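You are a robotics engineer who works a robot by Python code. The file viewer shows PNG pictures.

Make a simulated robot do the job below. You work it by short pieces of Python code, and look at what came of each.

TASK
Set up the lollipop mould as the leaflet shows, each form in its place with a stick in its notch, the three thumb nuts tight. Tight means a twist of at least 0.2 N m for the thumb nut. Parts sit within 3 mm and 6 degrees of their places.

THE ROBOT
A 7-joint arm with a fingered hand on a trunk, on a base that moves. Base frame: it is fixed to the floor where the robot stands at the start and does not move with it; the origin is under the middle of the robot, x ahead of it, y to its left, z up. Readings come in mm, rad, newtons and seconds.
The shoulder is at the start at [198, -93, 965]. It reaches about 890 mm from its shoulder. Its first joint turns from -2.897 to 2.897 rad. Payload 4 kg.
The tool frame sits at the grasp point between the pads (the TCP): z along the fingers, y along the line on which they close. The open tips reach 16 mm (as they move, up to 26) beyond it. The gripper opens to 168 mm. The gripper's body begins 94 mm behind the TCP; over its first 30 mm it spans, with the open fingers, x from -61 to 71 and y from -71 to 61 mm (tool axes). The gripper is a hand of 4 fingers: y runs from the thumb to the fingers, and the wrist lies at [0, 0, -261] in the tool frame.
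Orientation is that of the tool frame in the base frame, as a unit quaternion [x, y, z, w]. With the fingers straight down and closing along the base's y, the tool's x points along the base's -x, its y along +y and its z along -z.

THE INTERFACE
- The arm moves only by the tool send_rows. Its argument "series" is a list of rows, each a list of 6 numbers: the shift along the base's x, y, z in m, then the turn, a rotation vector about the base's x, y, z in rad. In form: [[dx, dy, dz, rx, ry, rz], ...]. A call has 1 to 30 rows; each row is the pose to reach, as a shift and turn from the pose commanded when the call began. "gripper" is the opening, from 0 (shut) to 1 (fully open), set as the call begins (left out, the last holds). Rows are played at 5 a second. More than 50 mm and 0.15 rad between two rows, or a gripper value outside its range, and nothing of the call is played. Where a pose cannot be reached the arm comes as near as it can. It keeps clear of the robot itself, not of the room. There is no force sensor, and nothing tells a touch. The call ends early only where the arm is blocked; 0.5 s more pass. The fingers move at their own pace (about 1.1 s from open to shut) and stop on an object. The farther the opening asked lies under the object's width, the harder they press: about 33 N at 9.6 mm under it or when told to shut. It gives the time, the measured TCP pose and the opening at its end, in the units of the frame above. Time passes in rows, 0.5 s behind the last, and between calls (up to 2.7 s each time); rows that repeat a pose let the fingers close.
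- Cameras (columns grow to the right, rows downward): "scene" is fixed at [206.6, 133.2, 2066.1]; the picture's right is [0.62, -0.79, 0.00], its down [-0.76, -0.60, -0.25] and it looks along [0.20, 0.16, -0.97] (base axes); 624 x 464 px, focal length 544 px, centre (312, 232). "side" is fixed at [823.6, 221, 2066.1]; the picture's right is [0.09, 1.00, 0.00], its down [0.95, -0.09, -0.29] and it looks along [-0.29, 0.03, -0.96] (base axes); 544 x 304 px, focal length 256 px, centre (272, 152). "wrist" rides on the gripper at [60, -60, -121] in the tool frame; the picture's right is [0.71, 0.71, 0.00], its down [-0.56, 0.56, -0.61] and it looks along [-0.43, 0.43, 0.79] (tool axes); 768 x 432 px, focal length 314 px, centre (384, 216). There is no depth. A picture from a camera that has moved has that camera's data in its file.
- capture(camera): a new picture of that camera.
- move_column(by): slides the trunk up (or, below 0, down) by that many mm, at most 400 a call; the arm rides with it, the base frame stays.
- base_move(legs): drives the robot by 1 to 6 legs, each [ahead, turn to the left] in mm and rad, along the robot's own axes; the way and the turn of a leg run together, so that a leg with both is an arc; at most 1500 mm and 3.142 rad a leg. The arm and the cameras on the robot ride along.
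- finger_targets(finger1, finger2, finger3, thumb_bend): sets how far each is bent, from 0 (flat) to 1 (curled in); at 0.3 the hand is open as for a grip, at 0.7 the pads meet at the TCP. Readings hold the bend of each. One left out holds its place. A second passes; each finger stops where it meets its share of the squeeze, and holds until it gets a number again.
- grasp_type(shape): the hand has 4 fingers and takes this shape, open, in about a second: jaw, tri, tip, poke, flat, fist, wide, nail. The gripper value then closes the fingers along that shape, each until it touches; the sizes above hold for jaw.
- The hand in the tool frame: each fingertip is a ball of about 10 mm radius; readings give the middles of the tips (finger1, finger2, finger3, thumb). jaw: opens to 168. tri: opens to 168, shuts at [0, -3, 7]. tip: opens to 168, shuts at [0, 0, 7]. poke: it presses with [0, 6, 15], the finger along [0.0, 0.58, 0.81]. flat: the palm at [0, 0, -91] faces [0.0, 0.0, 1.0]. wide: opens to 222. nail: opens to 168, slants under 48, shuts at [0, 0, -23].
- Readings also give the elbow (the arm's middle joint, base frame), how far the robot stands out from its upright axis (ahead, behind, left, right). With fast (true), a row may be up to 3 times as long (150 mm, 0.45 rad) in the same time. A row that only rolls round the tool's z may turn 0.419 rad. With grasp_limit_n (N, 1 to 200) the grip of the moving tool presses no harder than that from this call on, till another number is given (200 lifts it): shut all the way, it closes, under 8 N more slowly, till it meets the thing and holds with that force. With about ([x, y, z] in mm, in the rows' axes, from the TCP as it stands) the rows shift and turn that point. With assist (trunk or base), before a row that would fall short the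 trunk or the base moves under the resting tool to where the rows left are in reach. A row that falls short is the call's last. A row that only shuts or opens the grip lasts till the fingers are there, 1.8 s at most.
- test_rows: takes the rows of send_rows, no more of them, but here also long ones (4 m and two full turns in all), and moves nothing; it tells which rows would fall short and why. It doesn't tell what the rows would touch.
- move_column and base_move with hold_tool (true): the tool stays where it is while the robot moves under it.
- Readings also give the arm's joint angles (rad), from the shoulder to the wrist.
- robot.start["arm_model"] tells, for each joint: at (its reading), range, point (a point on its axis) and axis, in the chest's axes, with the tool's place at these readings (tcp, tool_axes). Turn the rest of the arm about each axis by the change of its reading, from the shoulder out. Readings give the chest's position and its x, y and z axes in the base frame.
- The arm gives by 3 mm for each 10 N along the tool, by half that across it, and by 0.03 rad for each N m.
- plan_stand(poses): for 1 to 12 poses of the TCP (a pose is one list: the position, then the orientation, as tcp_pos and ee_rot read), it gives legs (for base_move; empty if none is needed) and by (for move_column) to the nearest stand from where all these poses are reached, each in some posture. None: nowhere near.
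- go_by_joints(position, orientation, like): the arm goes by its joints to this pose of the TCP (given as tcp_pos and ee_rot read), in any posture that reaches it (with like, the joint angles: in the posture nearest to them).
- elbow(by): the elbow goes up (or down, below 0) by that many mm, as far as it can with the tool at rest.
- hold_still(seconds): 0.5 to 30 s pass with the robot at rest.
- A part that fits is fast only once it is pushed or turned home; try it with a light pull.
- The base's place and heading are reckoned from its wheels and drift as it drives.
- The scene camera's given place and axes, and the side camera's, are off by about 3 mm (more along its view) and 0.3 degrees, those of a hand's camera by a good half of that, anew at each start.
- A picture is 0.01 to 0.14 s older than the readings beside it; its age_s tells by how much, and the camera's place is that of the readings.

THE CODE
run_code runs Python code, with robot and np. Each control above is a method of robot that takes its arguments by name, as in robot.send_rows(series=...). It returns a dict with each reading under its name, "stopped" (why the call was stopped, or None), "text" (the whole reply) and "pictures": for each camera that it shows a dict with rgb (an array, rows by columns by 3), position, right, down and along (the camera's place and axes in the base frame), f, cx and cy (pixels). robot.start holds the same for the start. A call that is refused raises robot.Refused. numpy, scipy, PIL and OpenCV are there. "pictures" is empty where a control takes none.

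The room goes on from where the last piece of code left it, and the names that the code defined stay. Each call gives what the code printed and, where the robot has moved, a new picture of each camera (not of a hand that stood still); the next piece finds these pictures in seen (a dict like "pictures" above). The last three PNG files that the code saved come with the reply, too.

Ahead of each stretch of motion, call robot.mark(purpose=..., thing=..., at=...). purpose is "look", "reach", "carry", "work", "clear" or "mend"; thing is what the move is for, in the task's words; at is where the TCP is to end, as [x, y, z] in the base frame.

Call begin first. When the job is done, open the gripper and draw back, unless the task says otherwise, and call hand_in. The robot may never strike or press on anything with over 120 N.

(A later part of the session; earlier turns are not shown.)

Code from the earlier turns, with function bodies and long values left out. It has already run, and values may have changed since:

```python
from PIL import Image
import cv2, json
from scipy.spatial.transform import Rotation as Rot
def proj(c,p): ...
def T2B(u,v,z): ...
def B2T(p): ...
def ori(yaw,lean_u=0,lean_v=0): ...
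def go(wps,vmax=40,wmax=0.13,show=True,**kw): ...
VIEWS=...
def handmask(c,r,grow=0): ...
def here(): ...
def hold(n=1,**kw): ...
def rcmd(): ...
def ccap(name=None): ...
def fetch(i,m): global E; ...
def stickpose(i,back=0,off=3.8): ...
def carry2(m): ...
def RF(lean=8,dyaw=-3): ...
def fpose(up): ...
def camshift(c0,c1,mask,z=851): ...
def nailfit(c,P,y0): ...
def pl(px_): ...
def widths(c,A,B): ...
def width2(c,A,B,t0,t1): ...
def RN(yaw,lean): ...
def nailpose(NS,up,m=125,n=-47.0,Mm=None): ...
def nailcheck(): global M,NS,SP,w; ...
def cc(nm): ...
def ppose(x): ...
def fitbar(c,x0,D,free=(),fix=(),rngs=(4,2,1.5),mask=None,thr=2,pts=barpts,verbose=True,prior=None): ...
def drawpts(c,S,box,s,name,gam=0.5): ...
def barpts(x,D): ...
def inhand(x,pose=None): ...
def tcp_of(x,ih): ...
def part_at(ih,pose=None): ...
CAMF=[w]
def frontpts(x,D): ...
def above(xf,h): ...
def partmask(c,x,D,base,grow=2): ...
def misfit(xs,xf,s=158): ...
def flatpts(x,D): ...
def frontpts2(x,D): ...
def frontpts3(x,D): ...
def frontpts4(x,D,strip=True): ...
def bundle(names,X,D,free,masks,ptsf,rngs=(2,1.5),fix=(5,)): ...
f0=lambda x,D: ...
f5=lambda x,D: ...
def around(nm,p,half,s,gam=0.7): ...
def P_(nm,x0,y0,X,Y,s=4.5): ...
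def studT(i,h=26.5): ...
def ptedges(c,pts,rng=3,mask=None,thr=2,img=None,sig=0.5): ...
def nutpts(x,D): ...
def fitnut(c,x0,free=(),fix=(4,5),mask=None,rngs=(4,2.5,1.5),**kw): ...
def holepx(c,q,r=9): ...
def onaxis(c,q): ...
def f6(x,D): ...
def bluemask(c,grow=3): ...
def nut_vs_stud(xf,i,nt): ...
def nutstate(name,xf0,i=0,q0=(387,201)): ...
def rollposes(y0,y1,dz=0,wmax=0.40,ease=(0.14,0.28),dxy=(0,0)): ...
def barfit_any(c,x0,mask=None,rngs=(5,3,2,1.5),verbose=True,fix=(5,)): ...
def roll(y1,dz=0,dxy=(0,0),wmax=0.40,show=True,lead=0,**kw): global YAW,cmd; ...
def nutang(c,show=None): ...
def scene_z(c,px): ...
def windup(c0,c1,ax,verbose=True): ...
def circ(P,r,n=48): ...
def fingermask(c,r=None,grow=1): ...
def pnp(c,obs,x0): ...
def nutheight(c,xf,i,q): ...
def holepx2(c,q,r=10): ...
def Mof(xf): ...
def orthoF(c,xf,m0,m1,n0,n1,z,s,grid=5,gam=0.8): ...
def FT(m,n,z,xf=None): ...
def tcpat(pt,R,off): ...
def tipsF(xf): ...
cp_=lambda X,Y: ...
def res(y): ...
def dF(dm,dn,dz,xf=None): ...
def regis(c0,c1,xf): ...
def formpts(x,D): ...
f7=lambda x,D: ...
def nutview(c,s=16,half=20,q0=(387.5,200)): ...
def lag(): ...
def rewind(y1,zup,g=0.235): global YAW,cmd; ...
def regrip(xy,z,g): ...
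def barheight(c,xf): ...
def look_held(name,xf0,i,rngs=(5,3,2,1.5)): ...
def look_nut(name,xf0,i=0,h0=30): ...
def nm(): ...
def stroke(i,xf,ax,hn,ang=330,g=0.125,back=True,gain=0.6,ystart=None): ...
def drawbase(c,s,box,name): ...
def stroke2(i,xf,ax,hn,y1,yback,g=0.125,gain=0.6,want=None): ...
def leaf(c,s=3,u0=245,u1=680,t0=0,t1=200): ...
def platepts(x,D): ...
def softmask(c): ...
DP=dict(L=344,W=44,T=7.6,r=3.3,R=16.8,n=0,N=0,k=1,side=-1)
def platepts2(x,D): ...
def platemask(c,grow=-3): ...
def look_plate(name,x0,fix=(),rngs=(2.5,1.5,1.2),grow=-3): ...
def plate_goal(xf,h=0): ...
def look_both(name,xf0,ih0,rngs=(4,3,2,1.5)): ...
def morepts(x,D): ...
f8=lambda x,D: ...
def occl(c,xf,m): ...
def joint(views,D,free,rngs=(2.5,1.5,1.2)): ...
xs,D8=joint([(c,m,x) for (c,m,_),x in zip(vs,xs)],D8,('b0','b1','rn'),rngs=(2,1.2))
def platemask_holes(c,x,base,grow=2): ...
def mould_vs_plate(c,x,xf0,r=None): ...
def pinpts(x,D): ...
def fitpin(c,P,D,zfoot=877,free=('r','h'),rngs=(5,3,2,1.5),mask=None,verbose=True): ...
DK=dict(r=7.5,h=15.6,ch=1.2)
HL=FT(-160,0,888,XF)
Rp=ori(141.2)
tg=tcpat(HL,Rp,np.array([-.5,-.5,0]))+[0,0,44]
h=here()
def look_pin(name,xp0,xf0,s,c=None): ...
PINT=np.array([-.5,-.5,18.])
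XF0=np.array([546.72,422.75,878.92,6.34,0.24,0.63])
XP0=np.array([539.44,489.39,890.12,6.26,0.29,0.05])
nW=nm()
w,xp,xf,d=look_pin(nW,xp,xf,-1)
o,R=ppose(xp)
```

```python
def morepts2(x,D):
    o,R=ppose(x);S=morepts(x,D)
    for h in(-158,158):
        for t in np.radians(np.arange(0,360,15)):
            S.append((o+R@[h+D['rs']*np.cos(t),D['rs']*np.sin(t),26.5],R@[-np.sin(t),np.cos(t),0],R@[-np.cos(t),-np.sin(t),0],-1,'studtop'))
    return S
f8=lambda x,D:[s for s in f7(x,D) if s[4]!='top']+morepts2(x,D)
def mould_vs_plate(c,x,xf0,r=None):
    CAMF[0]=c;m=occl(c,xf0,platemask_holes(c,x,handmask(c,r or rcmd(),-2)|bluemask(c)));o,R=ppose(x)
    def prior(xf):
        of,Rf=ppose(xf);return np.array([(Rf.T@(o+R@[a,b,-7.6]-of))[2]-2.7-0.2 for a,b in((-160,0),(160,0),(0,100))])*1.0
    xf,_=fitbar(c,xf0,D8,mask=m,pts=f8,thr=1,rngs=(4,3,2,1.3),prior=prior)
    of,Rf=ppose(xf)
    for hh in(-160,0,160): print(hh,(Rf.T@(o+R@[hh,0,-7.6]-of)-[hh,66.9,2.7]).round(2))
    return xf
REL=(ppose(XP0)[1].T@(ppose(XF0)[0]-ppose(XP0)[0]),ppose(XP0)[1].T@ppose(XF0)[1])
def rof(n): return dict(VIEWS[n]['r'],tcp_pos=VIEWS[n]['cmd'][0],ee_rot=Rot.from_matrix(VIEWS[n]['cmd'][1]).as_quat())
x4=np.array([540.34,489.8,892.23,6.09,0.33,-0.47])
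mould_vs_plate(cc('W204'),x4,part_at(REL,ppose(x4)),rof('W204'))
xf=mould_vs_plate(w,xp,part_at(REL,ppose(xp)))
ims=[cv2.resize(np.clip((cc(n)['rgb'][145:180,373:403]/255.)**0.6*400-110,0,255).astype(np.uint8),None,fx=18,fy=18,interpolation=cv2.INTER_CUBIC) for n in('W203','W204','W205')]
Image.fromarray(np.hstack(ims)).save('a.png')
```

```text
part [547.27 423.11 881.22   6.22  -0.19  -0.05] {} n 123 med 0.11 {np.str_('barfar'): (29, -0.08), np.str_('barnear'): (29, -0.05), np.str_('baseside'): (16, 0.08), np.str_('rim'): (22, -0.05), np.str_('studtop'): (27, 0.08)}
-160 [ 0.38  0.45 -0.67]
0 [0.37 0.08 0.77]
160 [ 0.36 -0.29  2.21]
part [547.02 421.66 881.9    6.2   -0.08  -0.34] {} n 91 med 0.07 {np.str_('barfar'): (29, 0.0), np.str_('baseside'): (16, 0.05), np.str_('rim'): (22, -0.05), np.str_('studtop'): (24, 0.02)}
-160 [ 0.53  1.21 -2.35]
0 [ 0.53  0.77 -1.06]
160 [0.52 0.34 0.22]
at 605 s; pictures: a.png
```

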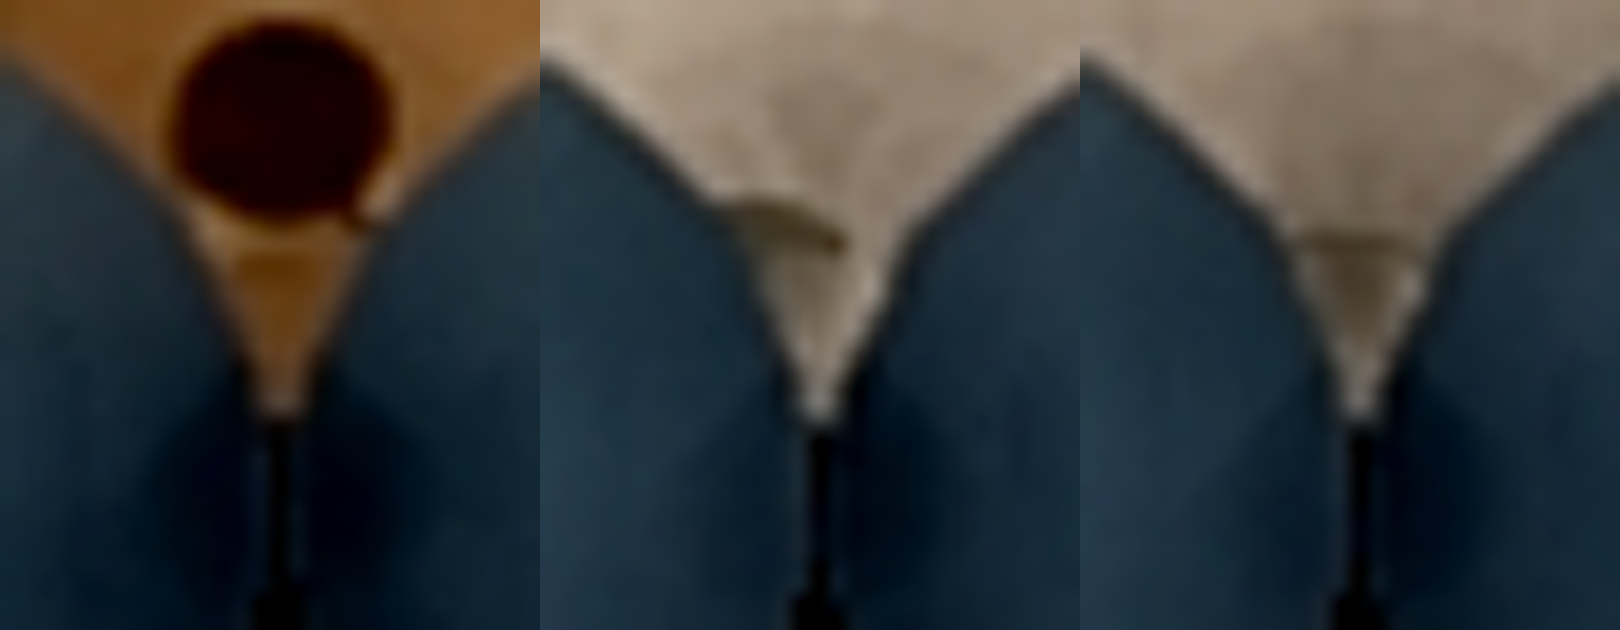

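```python
robot.mark(purpose='work',thing='first black pin',at=[float(x) for x in cmd[0]-[0,0,18]])
h=here()
go([(h+dF(-0.2,-0.8,-2.5),cmd[1]),(h+dF(-0.2,-0.8,-10),cmd[1])],vmax=4)
def pinlook(s,xp):
    nW=nm();c=ccap(nW);print(nW);CAMF[0]=c;m=platemask(c,-3)
    x,D=fitbar(c,xp,DP,fix=(2,4,5),mask=m,pts=platepts2,rngs=(6,4),thr=3,verbose=False)
    x,D=fitbar(c,x,DP,mask=m,pts=platepts2,rngs=(3,2,1.3),thr=1.5,verbose=False);o,R=ppose(x)
    xf=mould_vs_plate(c,x,part_at(REL,(o,R)))
    d=R.T@(cmd[0]+cmd[1]@PINT-o)-[160*s,0,0];print('plate',x.round(2),'hand axis off hole, z18 over plate',d.round(2))
    col=c['rgb'][200:218,386:391].astype(float).mean((1,2));g=np.diff(col);j=np.argmax(g);ww=np.clip(g[max(j-1,0):j+2],0,None);print('knob far edge row %.2f'%(201+(np.arange(max(j-1,0),j+2)*ww).sum()/ww.sum()),'cmd',here().round(1))
    drawpts(c,circ(o+R@[160*s,0,0],3.3),(330,110,450,230),7,'a.png',0.5);return c,x,xf,d
w,xp,xf,d=pinlook(-1,xp)
```

```text
t 606.5 stop None | tcpT [378.84 472.04 914.4 ] z [-0. -0. -1.] y [-0.78  0.63  0.  ] gap 14.5
  q [-0.39  0.84  0.16  2.22 -0.    0.77 -1.7 ] bend [0.68, 0.68, 0.68, 0.67] tips [[13.7, 0.0, 6.0], [0.0, 14.5, 6.5], [-15.0, 0.1, 5.2], [-0.2, -14.6, 5.8]] trunk [-588.0, 2.0] base [133.0, -61.0, 0.515]
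W206
part [547.   422.14 879.42   6.23  -0.27   0.4 ] {} n 119 med 0.11 {np.str_('barfar'): (29, -0.05), np.str_('barnear'): (29, -0.05), np.str_('baseside'): (16, 0.03), np.str_('rim'): (21, -0.0), np.str_('studtop'): (24, 0.12)}
-160 [ 0.91  0.63 -1.16]
0 [0.9  0.31 0.94]
160 [ 0.88 -0.02  3.04]
plate [540.56 489.   891.13   6.11   0.48   0.09] hand axis off hole, z18 over plate [-0.63  0.15  8.15]
knob far edge row 210.47 cmd [380.1 472.  915.9]
at 607 s; pictures: scene, wrist, side, a.png
```

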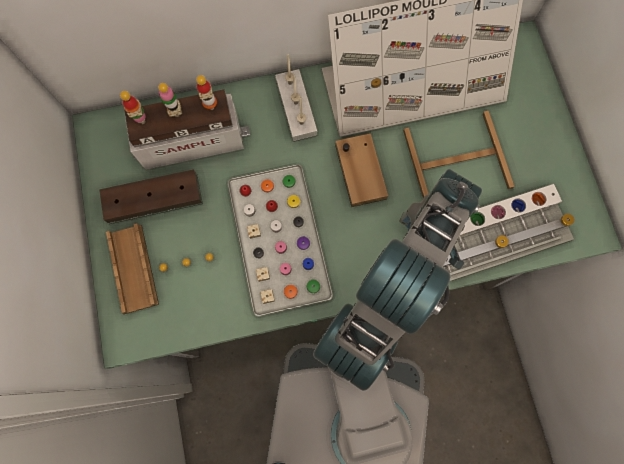

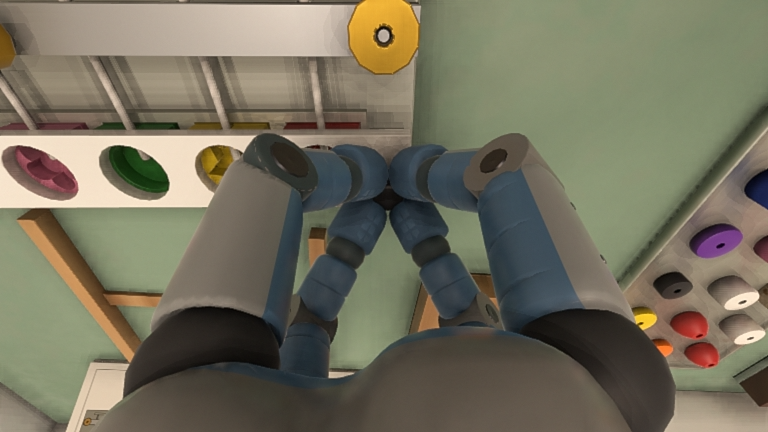

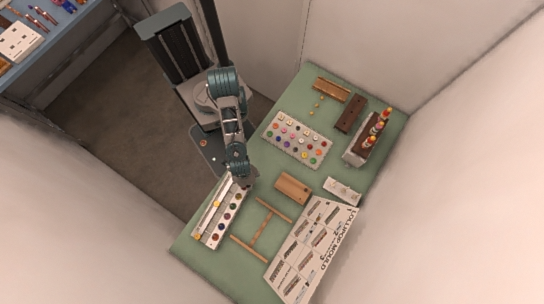

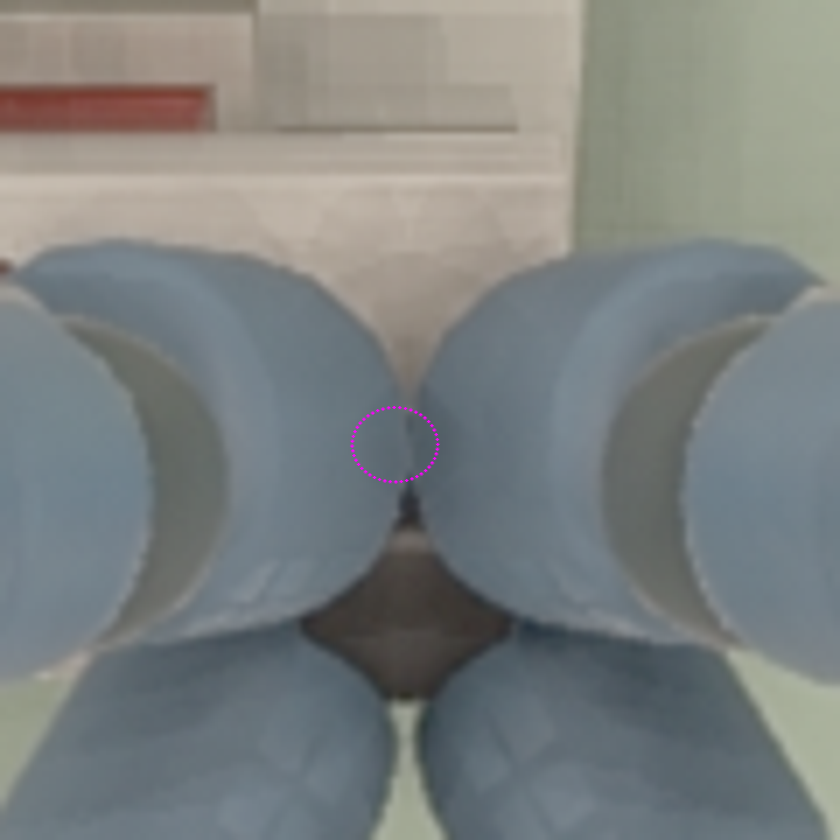

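```python
go([(here()+dF(0.2,0,-8.2),cmd[1])],vmax=4)
w,xp,xf,d=pinlook(-1,xp)
```

```text
t 607.5 stop None | tcpT [378.07 472.18 906.1 ] z [-0. -0. -1.] y [-0.78  0.63  0.  ] gap 14.6
  q [-0.39  0.83  0.18  2.22 -0.    0.74 -1.7 ] bend [0.68, 0.68, 0.68, 0.67] tips [[13.7, 0.0, 6.0], [0.1, 14.0, 6.7], [-15.0, 0.1, 5.2], [-0.2, -14.6, 5.8]] trunk [-588.0, 2.0] base [133.0, -61.0, 0.515]
W207
part [547.31 422.07 878.64   6.23  -0.21   0.39] {} n 119 med 0.14 {np.str_('barfar'): (29, -0.13), np.str_('barnear'): (29, -0.04), np.str_('baseside'): (16, 0.05), np.str_('rim'): (21, -0.01), np.str_('studtop'): (24, 0.14)}
-160 [ 0.7   0.5  -0.82]
0 [0.7  0.24 0.86]
160 [ 0.69 -0.01  2.54]
plate [540.68 488.84 890.26   6.13   0.4    0.15] hand axis off hole, z18 over plate [-0.59  0.38  0.57]
knob far edge row 210.33 cmd [380.3 472.  907.7]
at 608 s; pictures: scene, wrist, side, a.png
```

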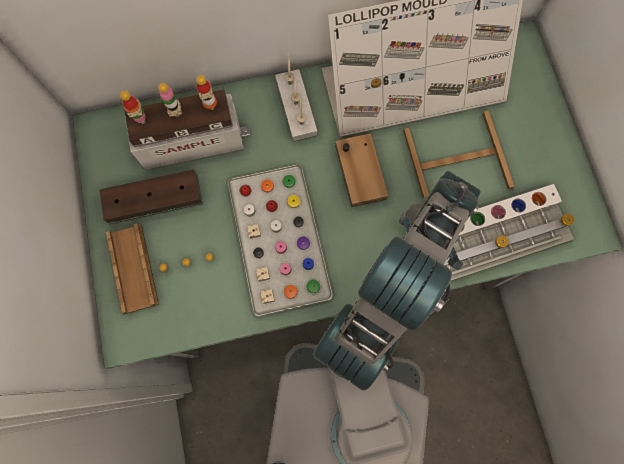

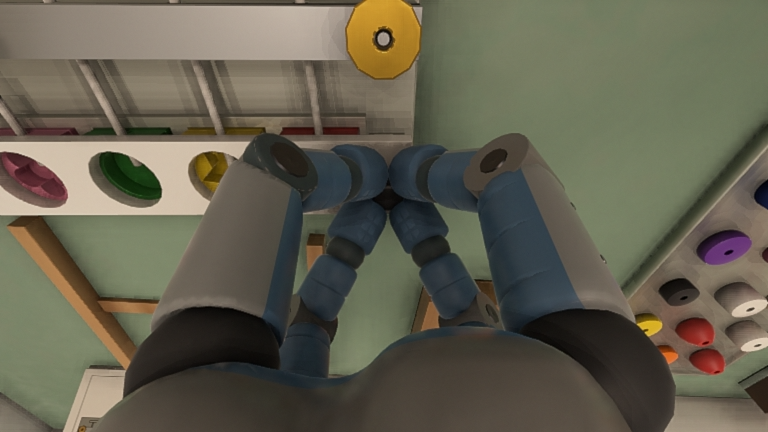

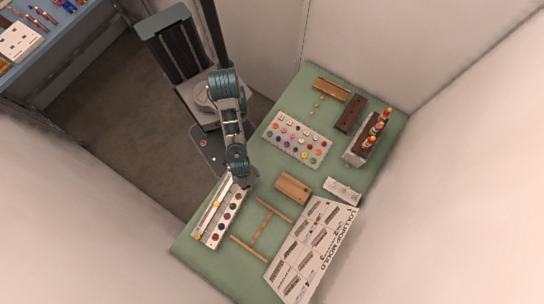

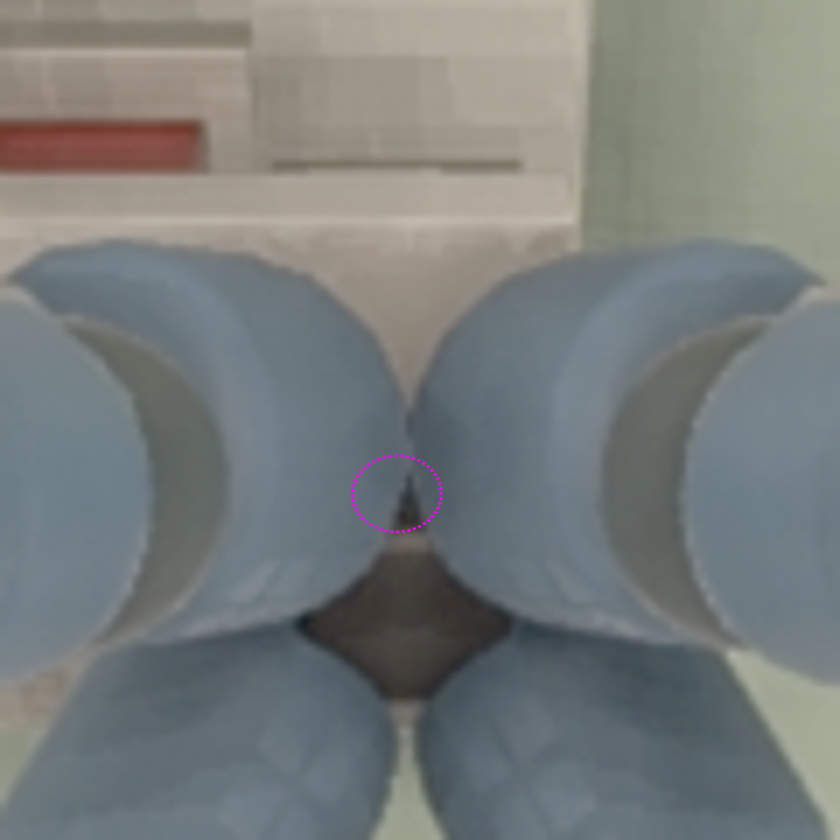

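```python
go([(here()+dF(0,0,-4),cmd[1])],vmax=3)
w,xp,xf,d=pinlook(-1,xp)
```

```text
t 608.6 stop None | tcpT [379.31 471.   905.4 ] z [-0.  0. -1.] y [-0.78  0.63  0.  ] gap 14.6
  q [-0.39  0.83  0.18  2.23 -0.    0.73 -1.7 ] bend [0.68, 0.68, 0.68, 0.67] tips [[14.7, -0.9, 5.3], [0.1, 14.0, 6.7], [-15.0, 0.1, 5.2], [-0.2, -14.6, 5.8]] trunk [-588.0, 2.0] base [133.0, -61.0, 0.515]
W208
part [546.97 422.11 875.67   6.2   -0.32   0.31] {} n 119 med 0.14 {np.str_('barfar'): (29, -0.17), np.str_('barnear'): (29, -0.04), np.str_('baseside'): (16, 0.05), np.str_('rim'): (21, -0.01), np.str_('studtop'): (24, 0.13)}
-160 [ 0.79  0.5  -1.05]
0 [0.78 0.34 0.76]
160 [0.77 0.17 2.58]
plate [540.46 489.02 887.09   6.14   0.33   0.03] hand axis off hole, z18 over plate [-0.4   0.19 -0.45]
knob far edge row 210.86 cmd [380.3 472.  903.7]
at 609 s; pictures: scene, wrist, side, a.png
```

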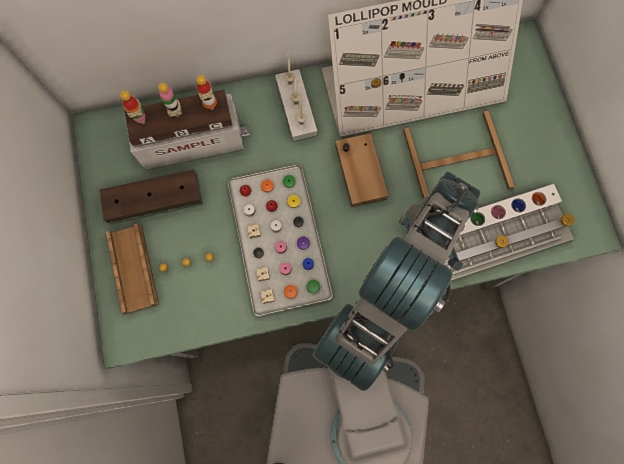

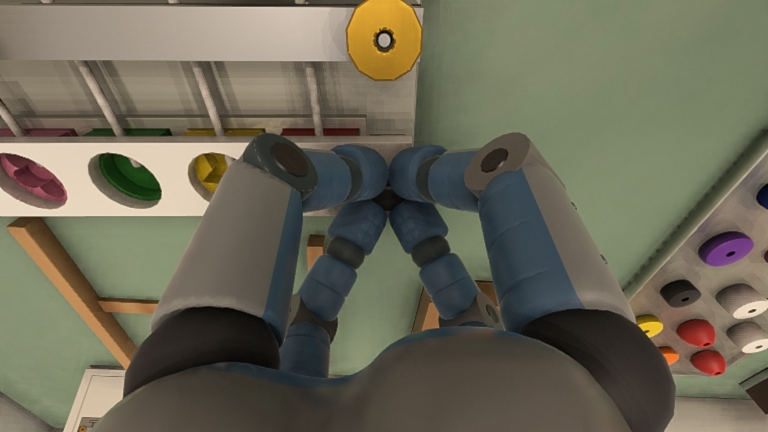

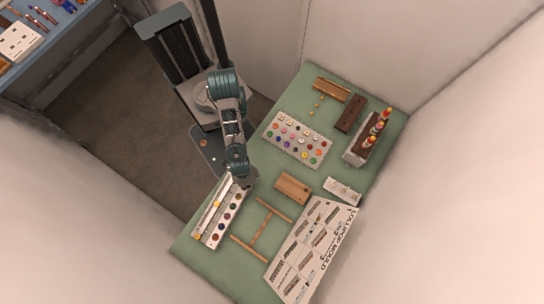

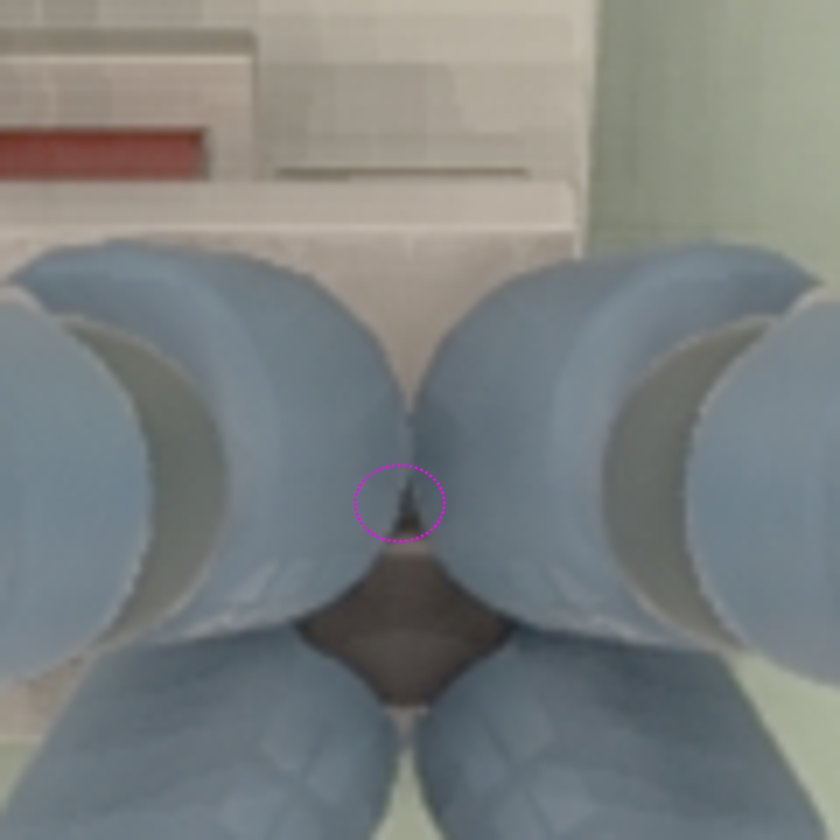

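```python
h=here()
go([(np.r_[h[:2],909.7],cmd[1])],vmax=4)
w,xp,xf,d=pinlook(-1,np.r_[xp[:2],890.3,xp[3:]])
```

```text
t 609.9 stop None | tcpT [379.21 472.22 908.9 ] z [-0. -0. -1.] y [-0.78  0.63  0.  ] gap 14.3
  q [-0.39  0.83  0.18  2.22 -0.    0.75 -1.7 ] bend [0.69, 0.69, 0.69, 0.67] tips [[12.0, 0.1, 5.0], [-0.1, 13.0, 4.8], [-12.8, 0.1, 3.9], [0.2, -13.6, 5.7]] trunk [-588.0, 2.0] base [133.1, -61.0, 0.515]
W209
part [546.48 421.82 879.01   6.17  -0.29   0.42] {} n 119 med 0.15 {np.str_('barfar'): (29, -0.11), np.str_('barnear'): (29, -0.06), np.str_('baseside'): (16, 0.04), np.str_('rim'): (21, -0.03), np.str_('studtop'): (24, 0.12)}
-160 [ 0.67  0.5  -1.  ]
0 [0.66 0.33 0.95]
160 [0.65 0.17 2.9 ]
plate [539.88 488.7  890.75   6.11   0.41  -0.01] hand axis off hole, z18 over plate [0.23 0.35 2.09]
knob far edge row 208.04 cmd [380.3 472.  909.7]
at 610 s; pictures: scene, wrist, side, a.png
```

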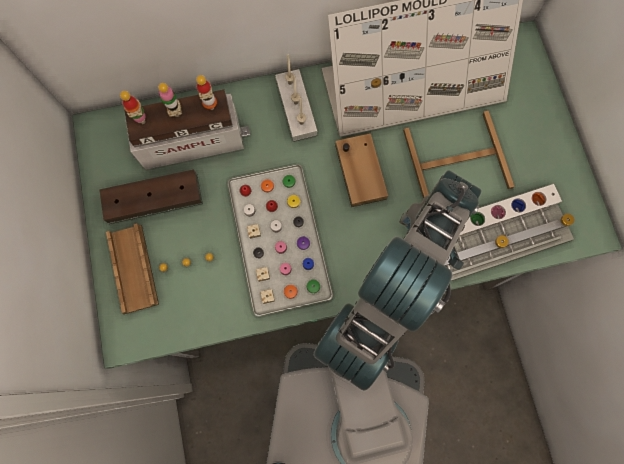

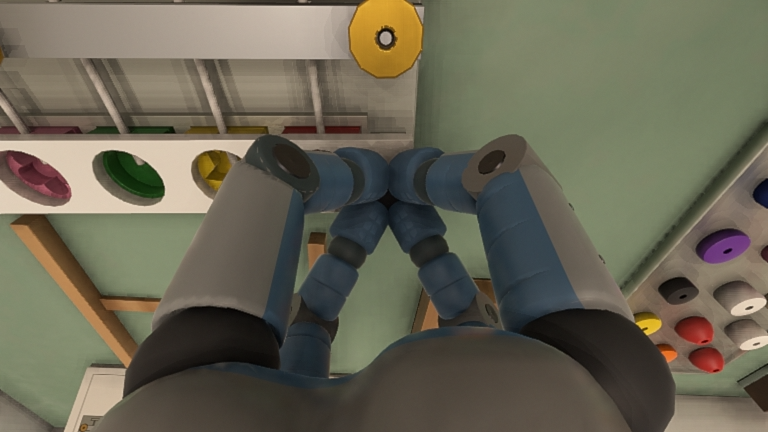

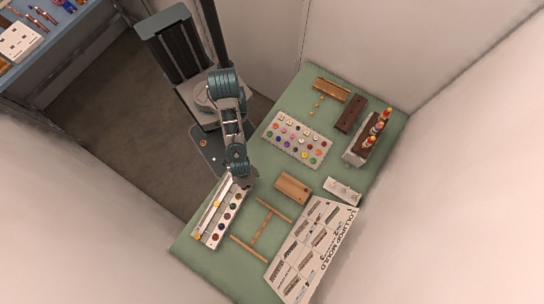

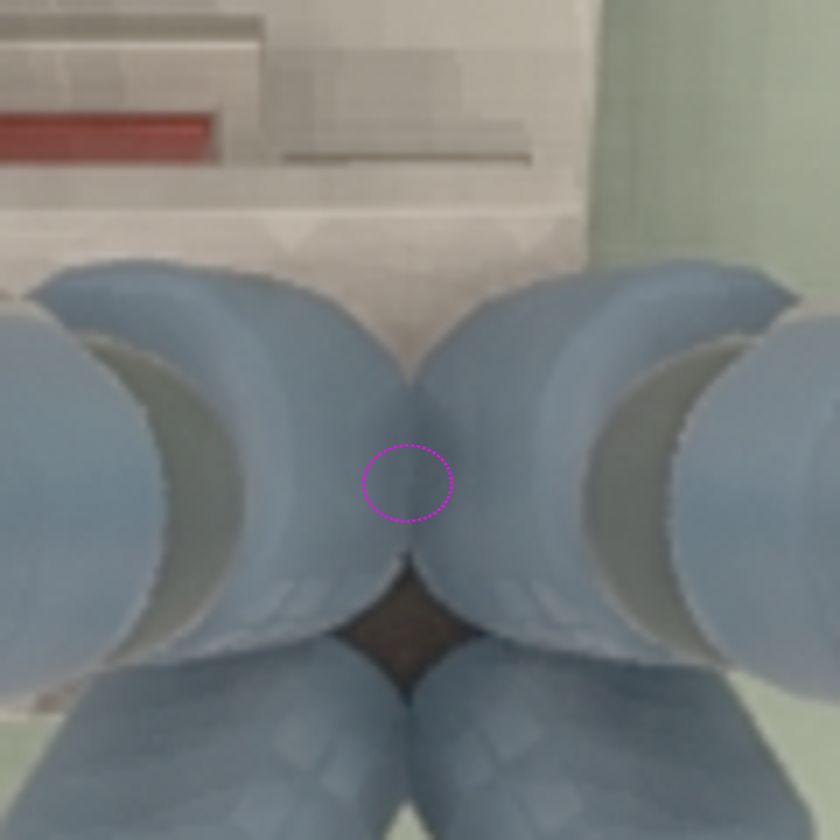

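```python
h=here()
go([(np.r_[h[:2],912.0],cmd[1])],vmax=4)
w,xp,xf,d=pinlook(-1,xp)
```

```text
t 610.8 stop None | tcpT [378.48 472.   909.7 ] z [-0. -0. -1.] y [-0.78  0.63  0.  ] gap 13.2
  q [-0.39  0.83  0.17  2.22 -0.    0.75 -1.7 ] bend [0.69, 0.69, 0.69, 0.67] tips [[13.6, -0.4, 4.5], [-0.1, 13.0, 4.8], [-12.8, 0.1, 3.9], [0.2, -13.6, 5.7]] trunk [-588.0, 2.0] base [133.1, -61.0, 0.515]
W210
part [546.72 421.97 879.17   6.24  -0.21   0.4 ] {} n 117 med 0.12 {np.str_('barfar'): (29, -0.11), np.str_('barnear'): (29, -0.05), np.str_('baseside'): (16, 0.02), np.str_('rim'): (19, -0.0), np.str_('studtop'): (24, 0.11)}
-160 [ 0.51  0.31 -0.22]
0 [0.5  0.17 1.12]
160 [0.5  0.03 2.46]
plate [539.92 488.67 891.06   6.18   0.27  -0.02] hand axis off hole, z18 over plate [0.2 0.6 3.7]
knob far edge row 209.90 cmd [380.3 472.  912. ]
at 611 s; pictures: scene, wrist, side, a.png
```

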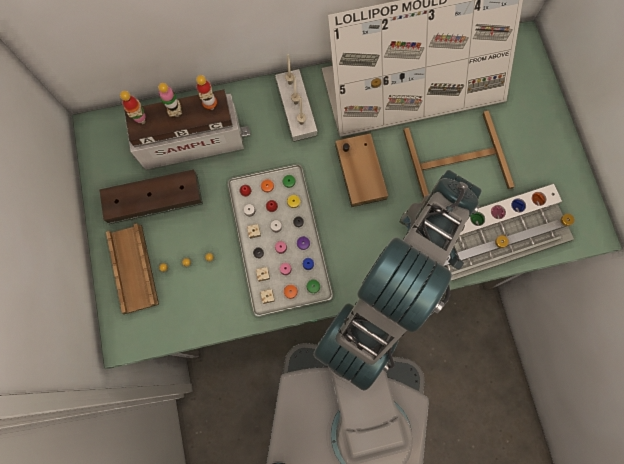

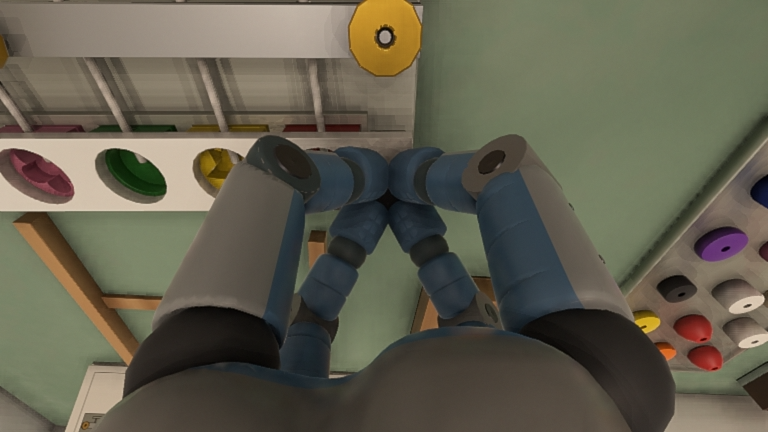

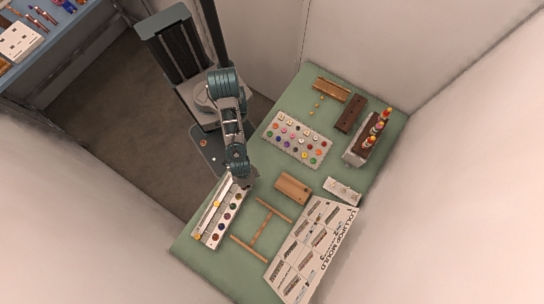

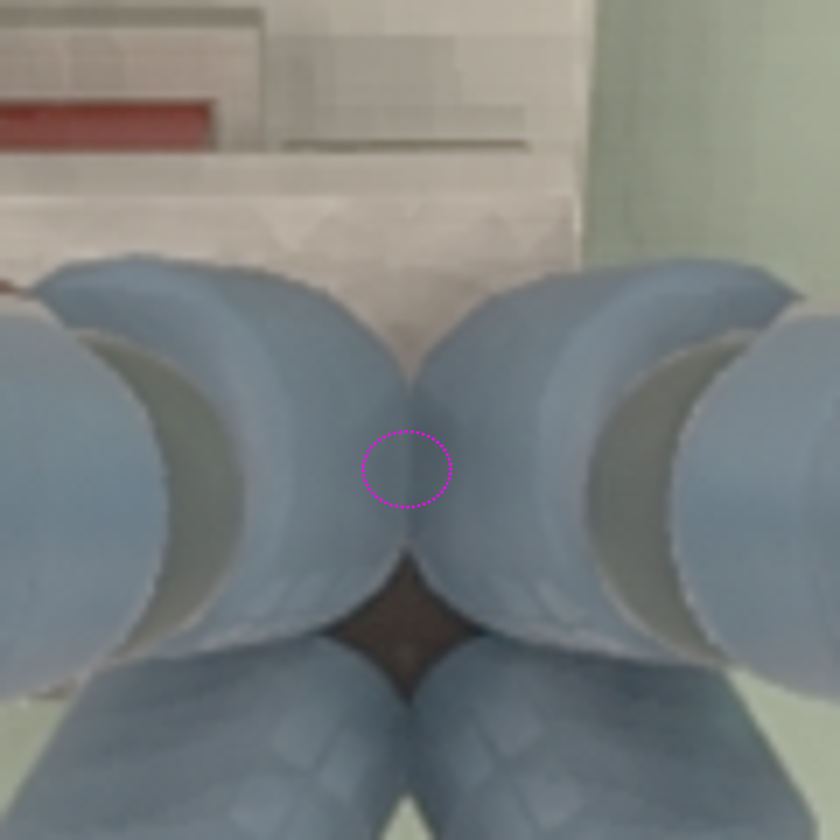

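```python
h=here()
go([(np.r_[h[:2],898.8],cmd[1])],vmax=4)
w,xp,xf,d=pinlook(-1,np.r_[xp[:2],883.5,xp[3:]])
```

```text
t 612.5 stop None | tcpT [378.2  472.03 903.8 ] z [-0.  0. -1.] y [-0.78  0.63  0.  ] gap 14.4
  q [-0.39  0.83  0.19  2.23 -0.    0.72 -1.7 ] bend [0.69, 0.69, 0.7, 0.67] tips [[13.6, -0.4, 4.5], [-0.1, 13.0, 4.8], [-12.8, 0.1, 3.9], [-0.5, -12.3, 5.0]] trunk [-588.0, 2.0] base [133.0, -61.0, 0.515]
W211
part [546.51 422.27 872.51   6.2   -0.6    0.24] {} n 120 med 0.12 {np.str_('barfar'): (29, -0.15), np.str_('barnear'): (29, -0.02), np.str_('baseside'): (16, 0.06), np.str_('rim'): (22, -0.05), np.str_('studtop'): (24, 0.06)}
-160 [ 0.91  0.74 -1.27]
0 [0.9  0.33 0.88]
160 [ 0.88 -0.08  3.02]
plate [540.16 489.22 883.96   6.05   0.17  -0.19] hand axis off hole, z18 over plate [-0.12 -0.29 -2.68]
knob far edge row 213.67 cmd [380.3 472.  898.8]
at 612 s; pictures: scene, wrist, side, a.png
```

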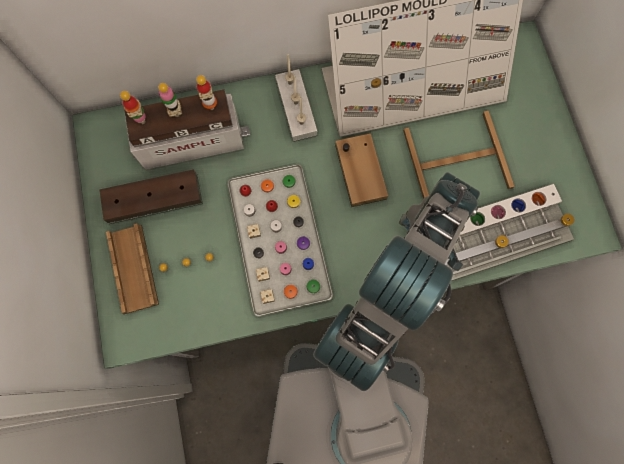

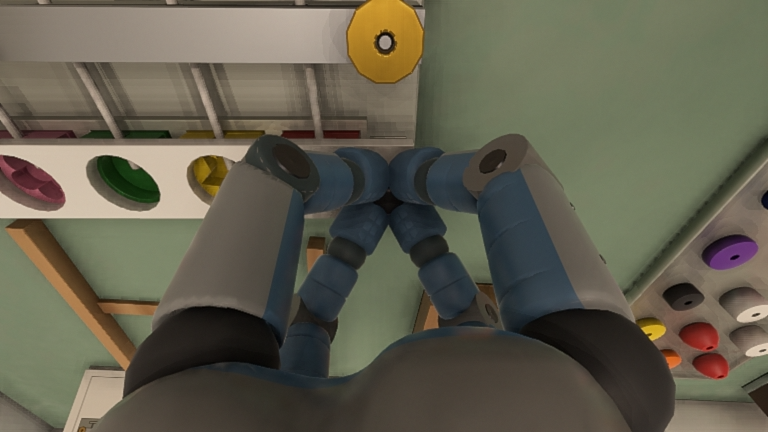

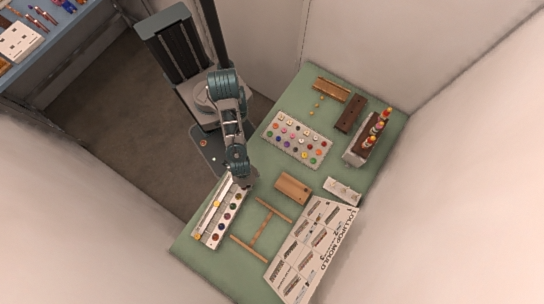

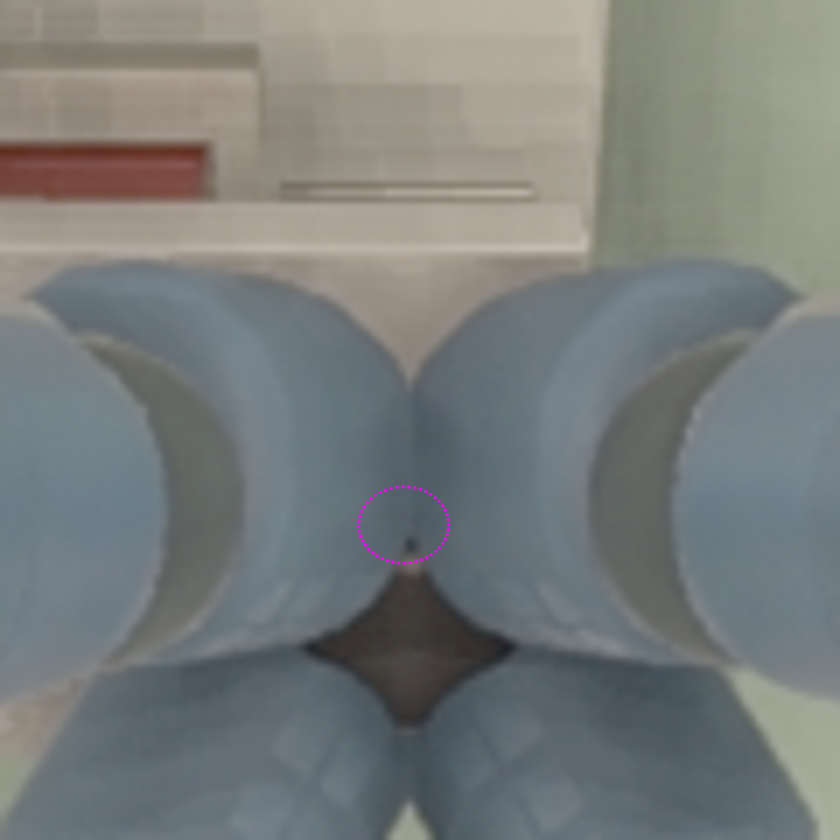

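```python
h=here()
go([(np.r_[h[:2],908.0],cmd[1])],vmax=5)
w,xp,xf,d=pinlook(-1,np.r_[xp[:2],890.3,xp[3:]])
```

```text
t 613.8 stop None | tcpT [378.72 469.99 907.2 ] z [-0. -0. -1.] y [-0.78  0.63  0.  ] gap 12.7
  q [-0.38  0.83  0.18  2.23 -0.    0.74 -1.7 ] bend [0.69, 0.69, 0.69, 0.67] tips [[13.6, -0.4, 4.5], [-0.1, 13.0, 4.8], [-12.9, 0.5, 4.7], [-0.5, -13.1, 6.5]] trunk [-588.0, 2.0] base [133.1, -61.0, 0.515]
W212
part [546.13 422.81 878.95   6.23  -0.37   0.29] {} n 120 med 0.13 {np.str_('barfar'): (29, -0.15), np.str_('barnear'): (29, -0.03), np.str_('baseside'): (16, 0.08), np.str_('rim'): (22, -0.09), np.str_('studtop'): (24, 0.11)}
-160 [ 0.87  0.59 -1.24]
0 [0.86 0.36 0.67]
160 [0.85 0.14 2.57]
plate [539.67 489.76 890.26   6.15   0.31  -0.01] hand axis off hole, z18 over plate [ 0.31 -0.6   0.62]
knob far edge row 211.85 cmd [380.3 472.  908. ]
at 614 s; pictures: scene, wrist, side, a.png
```

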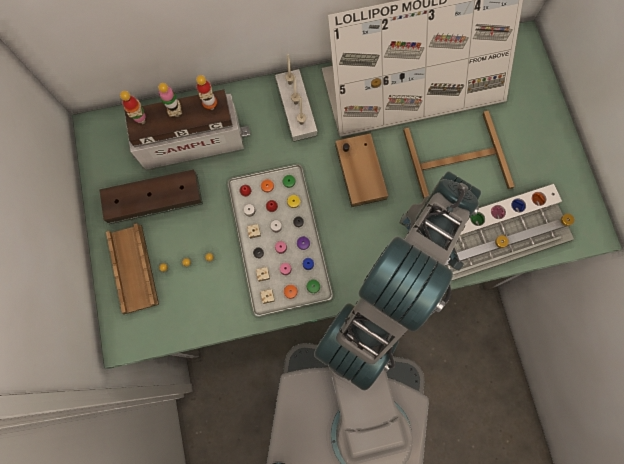

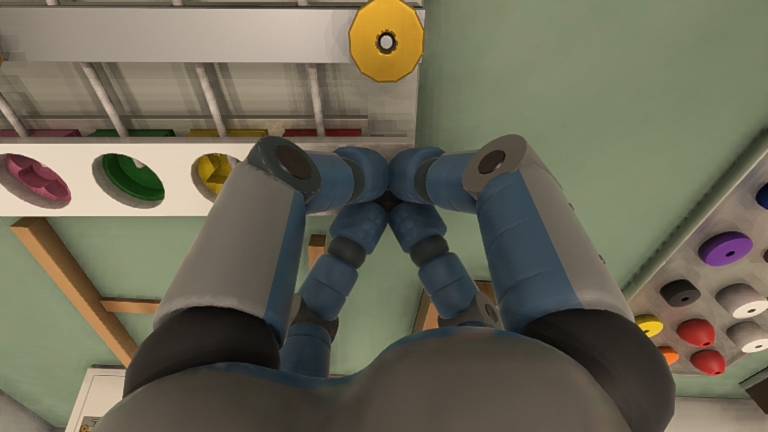

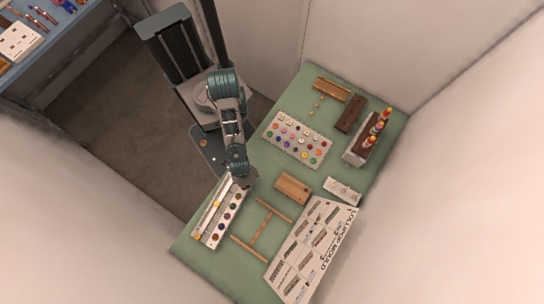

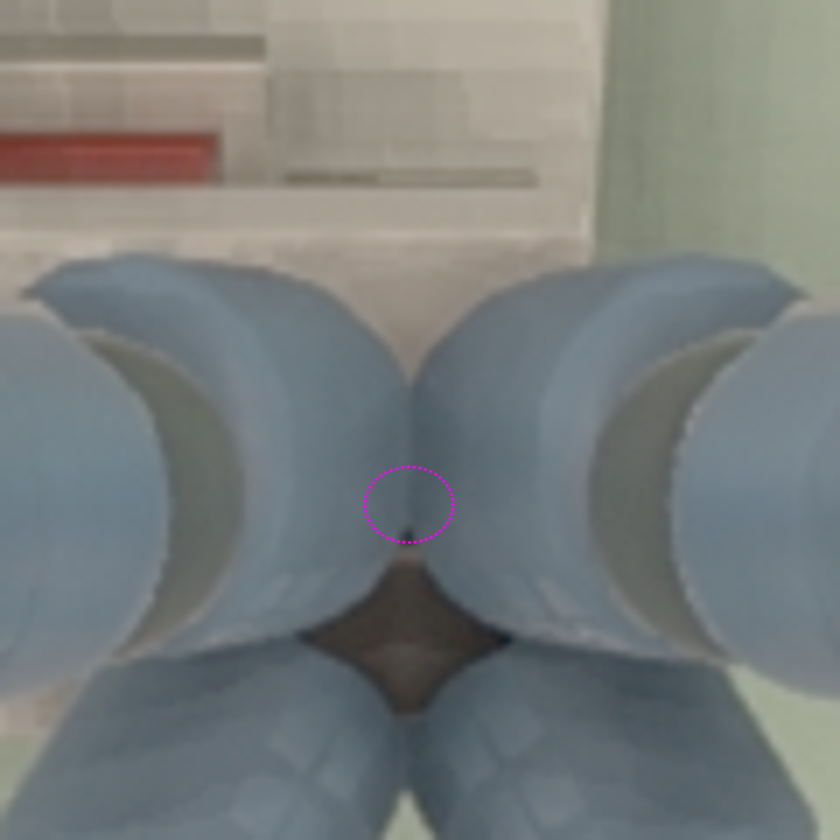

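```python
def knobh(c,x,row,s=-1):
    o,R=ppose(x);zs=np.linspace(5,35,301);rows=np.array([proj(c,o+R@[160*s,7.3,z])[1] for z in zs]);return np.interp(row,rows,zs)
for n,x,row in [('W206',[540.56,489.,891.13,6.11,0.48,0.09],210.47),('W207',[540.68,488.84,890.26,6.13,0.4,0.15],210.33),('W208',[540.46,489.02,887.09,6.14,0.33,0.03],210.86),('W211',[540.16,489.22,883.96,6.05,0.17,-0.19],213.67),('W212',xp,211.85)]:
    print(n,knobh(cc(n),x,row).round(2))
ims=[cv2.resize(np.clip((cc(n)['rgb'][180:220,370:406]/255.)**0.5*500-90,0,255).astype(np.uint8),None,fx=9,fy=9,interpolation=cv2.INTER_CUBIC) for n in('W208','W209','W210','W211','W212')]
Image.fromarray(np.hstack(ims)).save('a.png')
```

```text
W206 23.42
W207 16.06
W208 15.2
W211 14.57
W212 16.03
at 614 s; pictures: a.png
```

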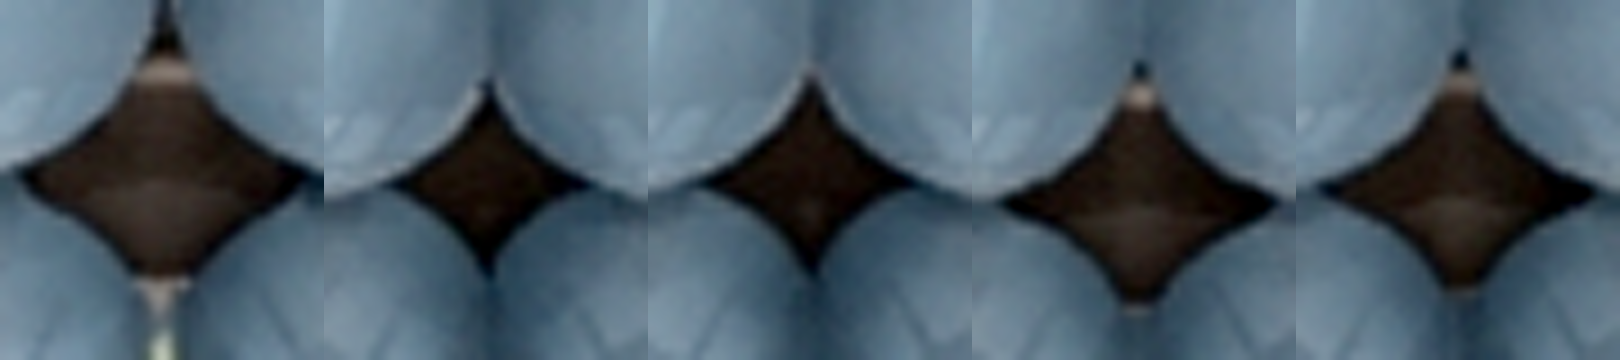

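```python
robot.mark(purpose='clear',thing='first black pin',at=[float(x) for x in cmd[0]+[0,0,25]])
hold(1,gripper=0.2,show=False)
go([(here()+[0,0,24],cmd[1])],vmax=22)
nW=nm();w=ccap(nW);print(nW);CAMF[0]=w;m=platemask(w,-3)
xp,D=fitbar(w,np.r_[xp[:2],890.3,xp[3:]],DP,fix=(2,4,5),mask=m,pts=platepts2,rngs=(6,4),thr=3,verbose=False)
xp,D=fitbar(w,xp,DP,mask=m,pts=platepts2,rngs=(3,2,1.3),thr=1.5);o,R=ppose(xp)
xf=mould_vs_plate(w,xp,part_at(REL,(o,R)))
Hh=B2T(o+R@[-160,0,0]);print(Hh)
x,D2,S=fitpin(w,Hh,dict(DK,h=16),zfoot=Hh[2],rngs=(3,2,1.5))
drawpts(w,S,(340,120,440,215),9,'a.png',0.5);
```

```text
t 615.8 stop None | tcpT [378.38 469.46 929.9 ] z [-0.  0. -1.] y [-0.78  0.63  0.  ] gap 34.0
  q [-0.42  0.88  0.13  2.19 -0.    0.83 -1.71] bend [0.62, 0.63, 0.62, 0.62] tips [[26.3, -0.5, 5.6], [0.1, 24.9, 5.6], [-25.7, 0.2, 6.7], [0.1, -25.4, 6.3]] trunk [-588.0, 2.0] base [133.1, -61.0, 0.515]
W213
part [540.05 489.56 890.44   6.16   0.18   0.14] {} n 259 med 0.11 {np.str_('big'): (76, -0.07), np.str_('bot'): (61, -0.16), np.str_('end'): (7, 0.65), np.str_('far'): (51, -0.04), np.str_('near'): (62, 0.09), np.str_('pin-1'): (2, 0.29)}
part [546.71 423.01 878.44   6.25  -0.41   0.4 ] {} n 102 med 0.1 {np.str_('barfar'): (29, -0.06), np.str_('barnear'): (10, -0.07), np.str_('baseside'): (16, 0.11), np.str_('rim'): (23, 0.01), np.str_('studtop'): (24, 0.09)}
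-160 [ 0.62  0.26 -0.42]
0 [0.61 0.03 1.24]
160 [ 0.6  -0.2   2.89]
[380.97 472.39 889.93]
part [381.26 471.62   0.     0.     0.     0.  ] {'r': np.float64(7.33), 'h': np.float64(16.34)} n 42 med 0.13 {np.str_('foot'): (12, 0.01), np.str_('side'): (16, -0.26), np.str_('top'): (14, 0.01)}
at 616 s; pictures: scene, wrist, side, a.png
```

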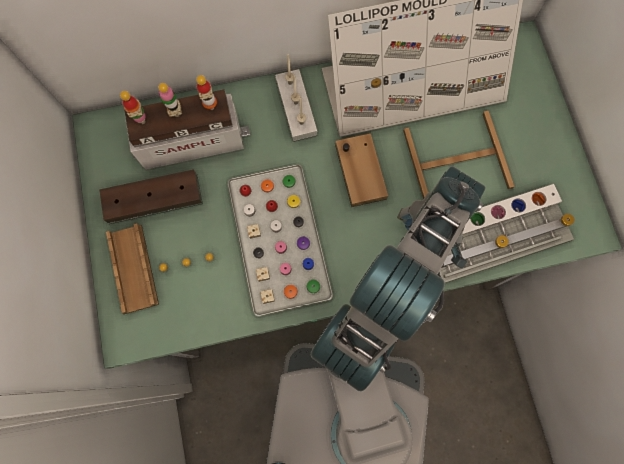

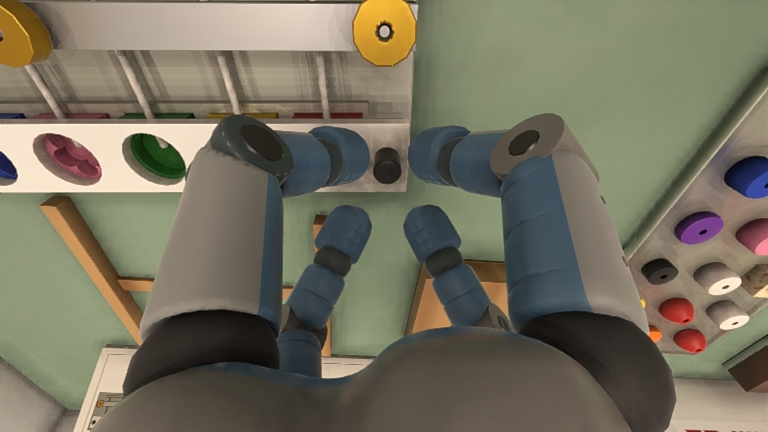

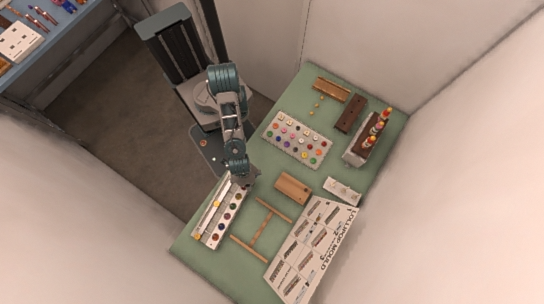

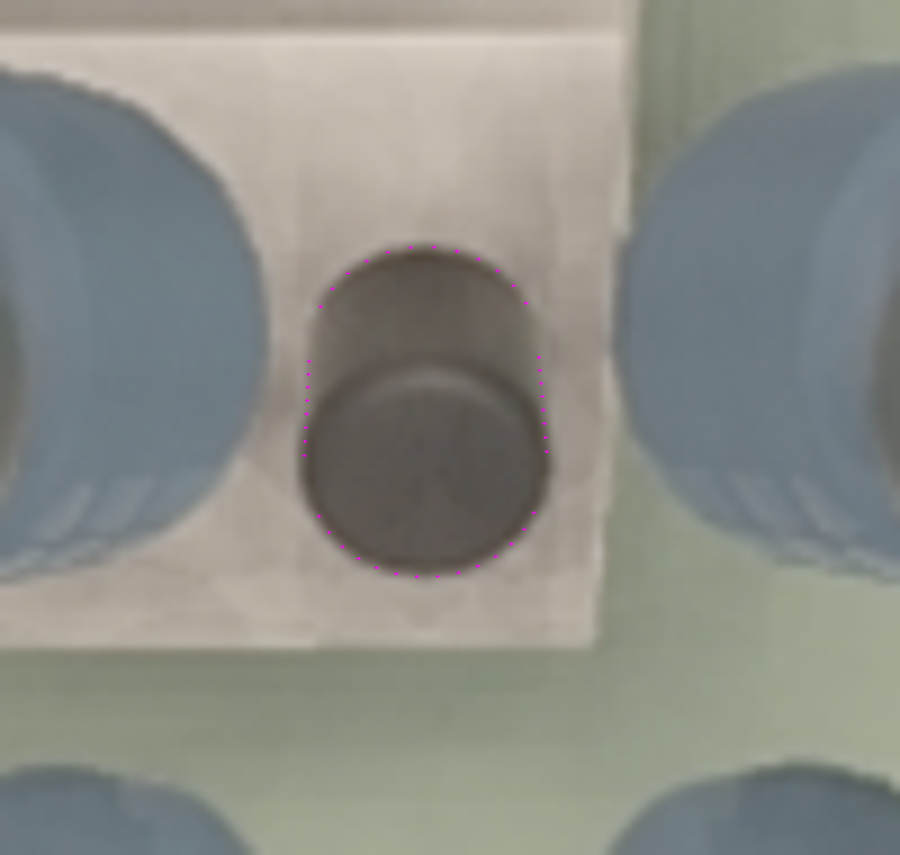

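```python
PA=np.array([266.0,717.5,897.5]);h=here()
robot.mark(purpose='reach',thing='second black pin',at=[float(x) for x in T2B(*PA)])
go([(np.array([352,535,948.]),ori(140)),(PA+[10,-24,44],ori(136.5)),(PA+[0,0,25],ori(136))],vmax=40);YAW=136
nW=nm();w=ccap(nW);print(nW)
x,D2,S=fitpin(w,PA,dict(DK,h=16.5),zfoot=878)
drawpts(w,S,(340,120,440,215),9,'a.png',0.5);print(here())
```

```text
t 618.3 stop None | tcpT [262.58 716.18 920.1 ] z [ 0. -0. -1.] y [-0.72  0.7  -0.  ] gap 34.0
  q [-0.51  0.41  0.72  1.33  0.    1.1  -1.06] bend [0.62, 0.62, 0.62, 0.62] tips [[26.3, -0.5, 5.6], [0.1, 24.9, 5.6], [-25.7, 0.2, 6.7], [0.1, -25.4, 6.3]] trunk [-588.0, 2.0] base [133.0, -61.0, 0.515]
W214
part [266.67 720.82   0.     0.     0.     0.  ] {'r': np.float64(7.18), 'h': np.float64(17.21)} n 42 med 0.19 {np.str_('foot'): (12, -0.01), np.str_('side'): (16, -0.23), np.str_('top'): (14, 0.03)}
[266.  717.5 922.5]
at 618 s; pictures: scene, wrist, side, a.png
```

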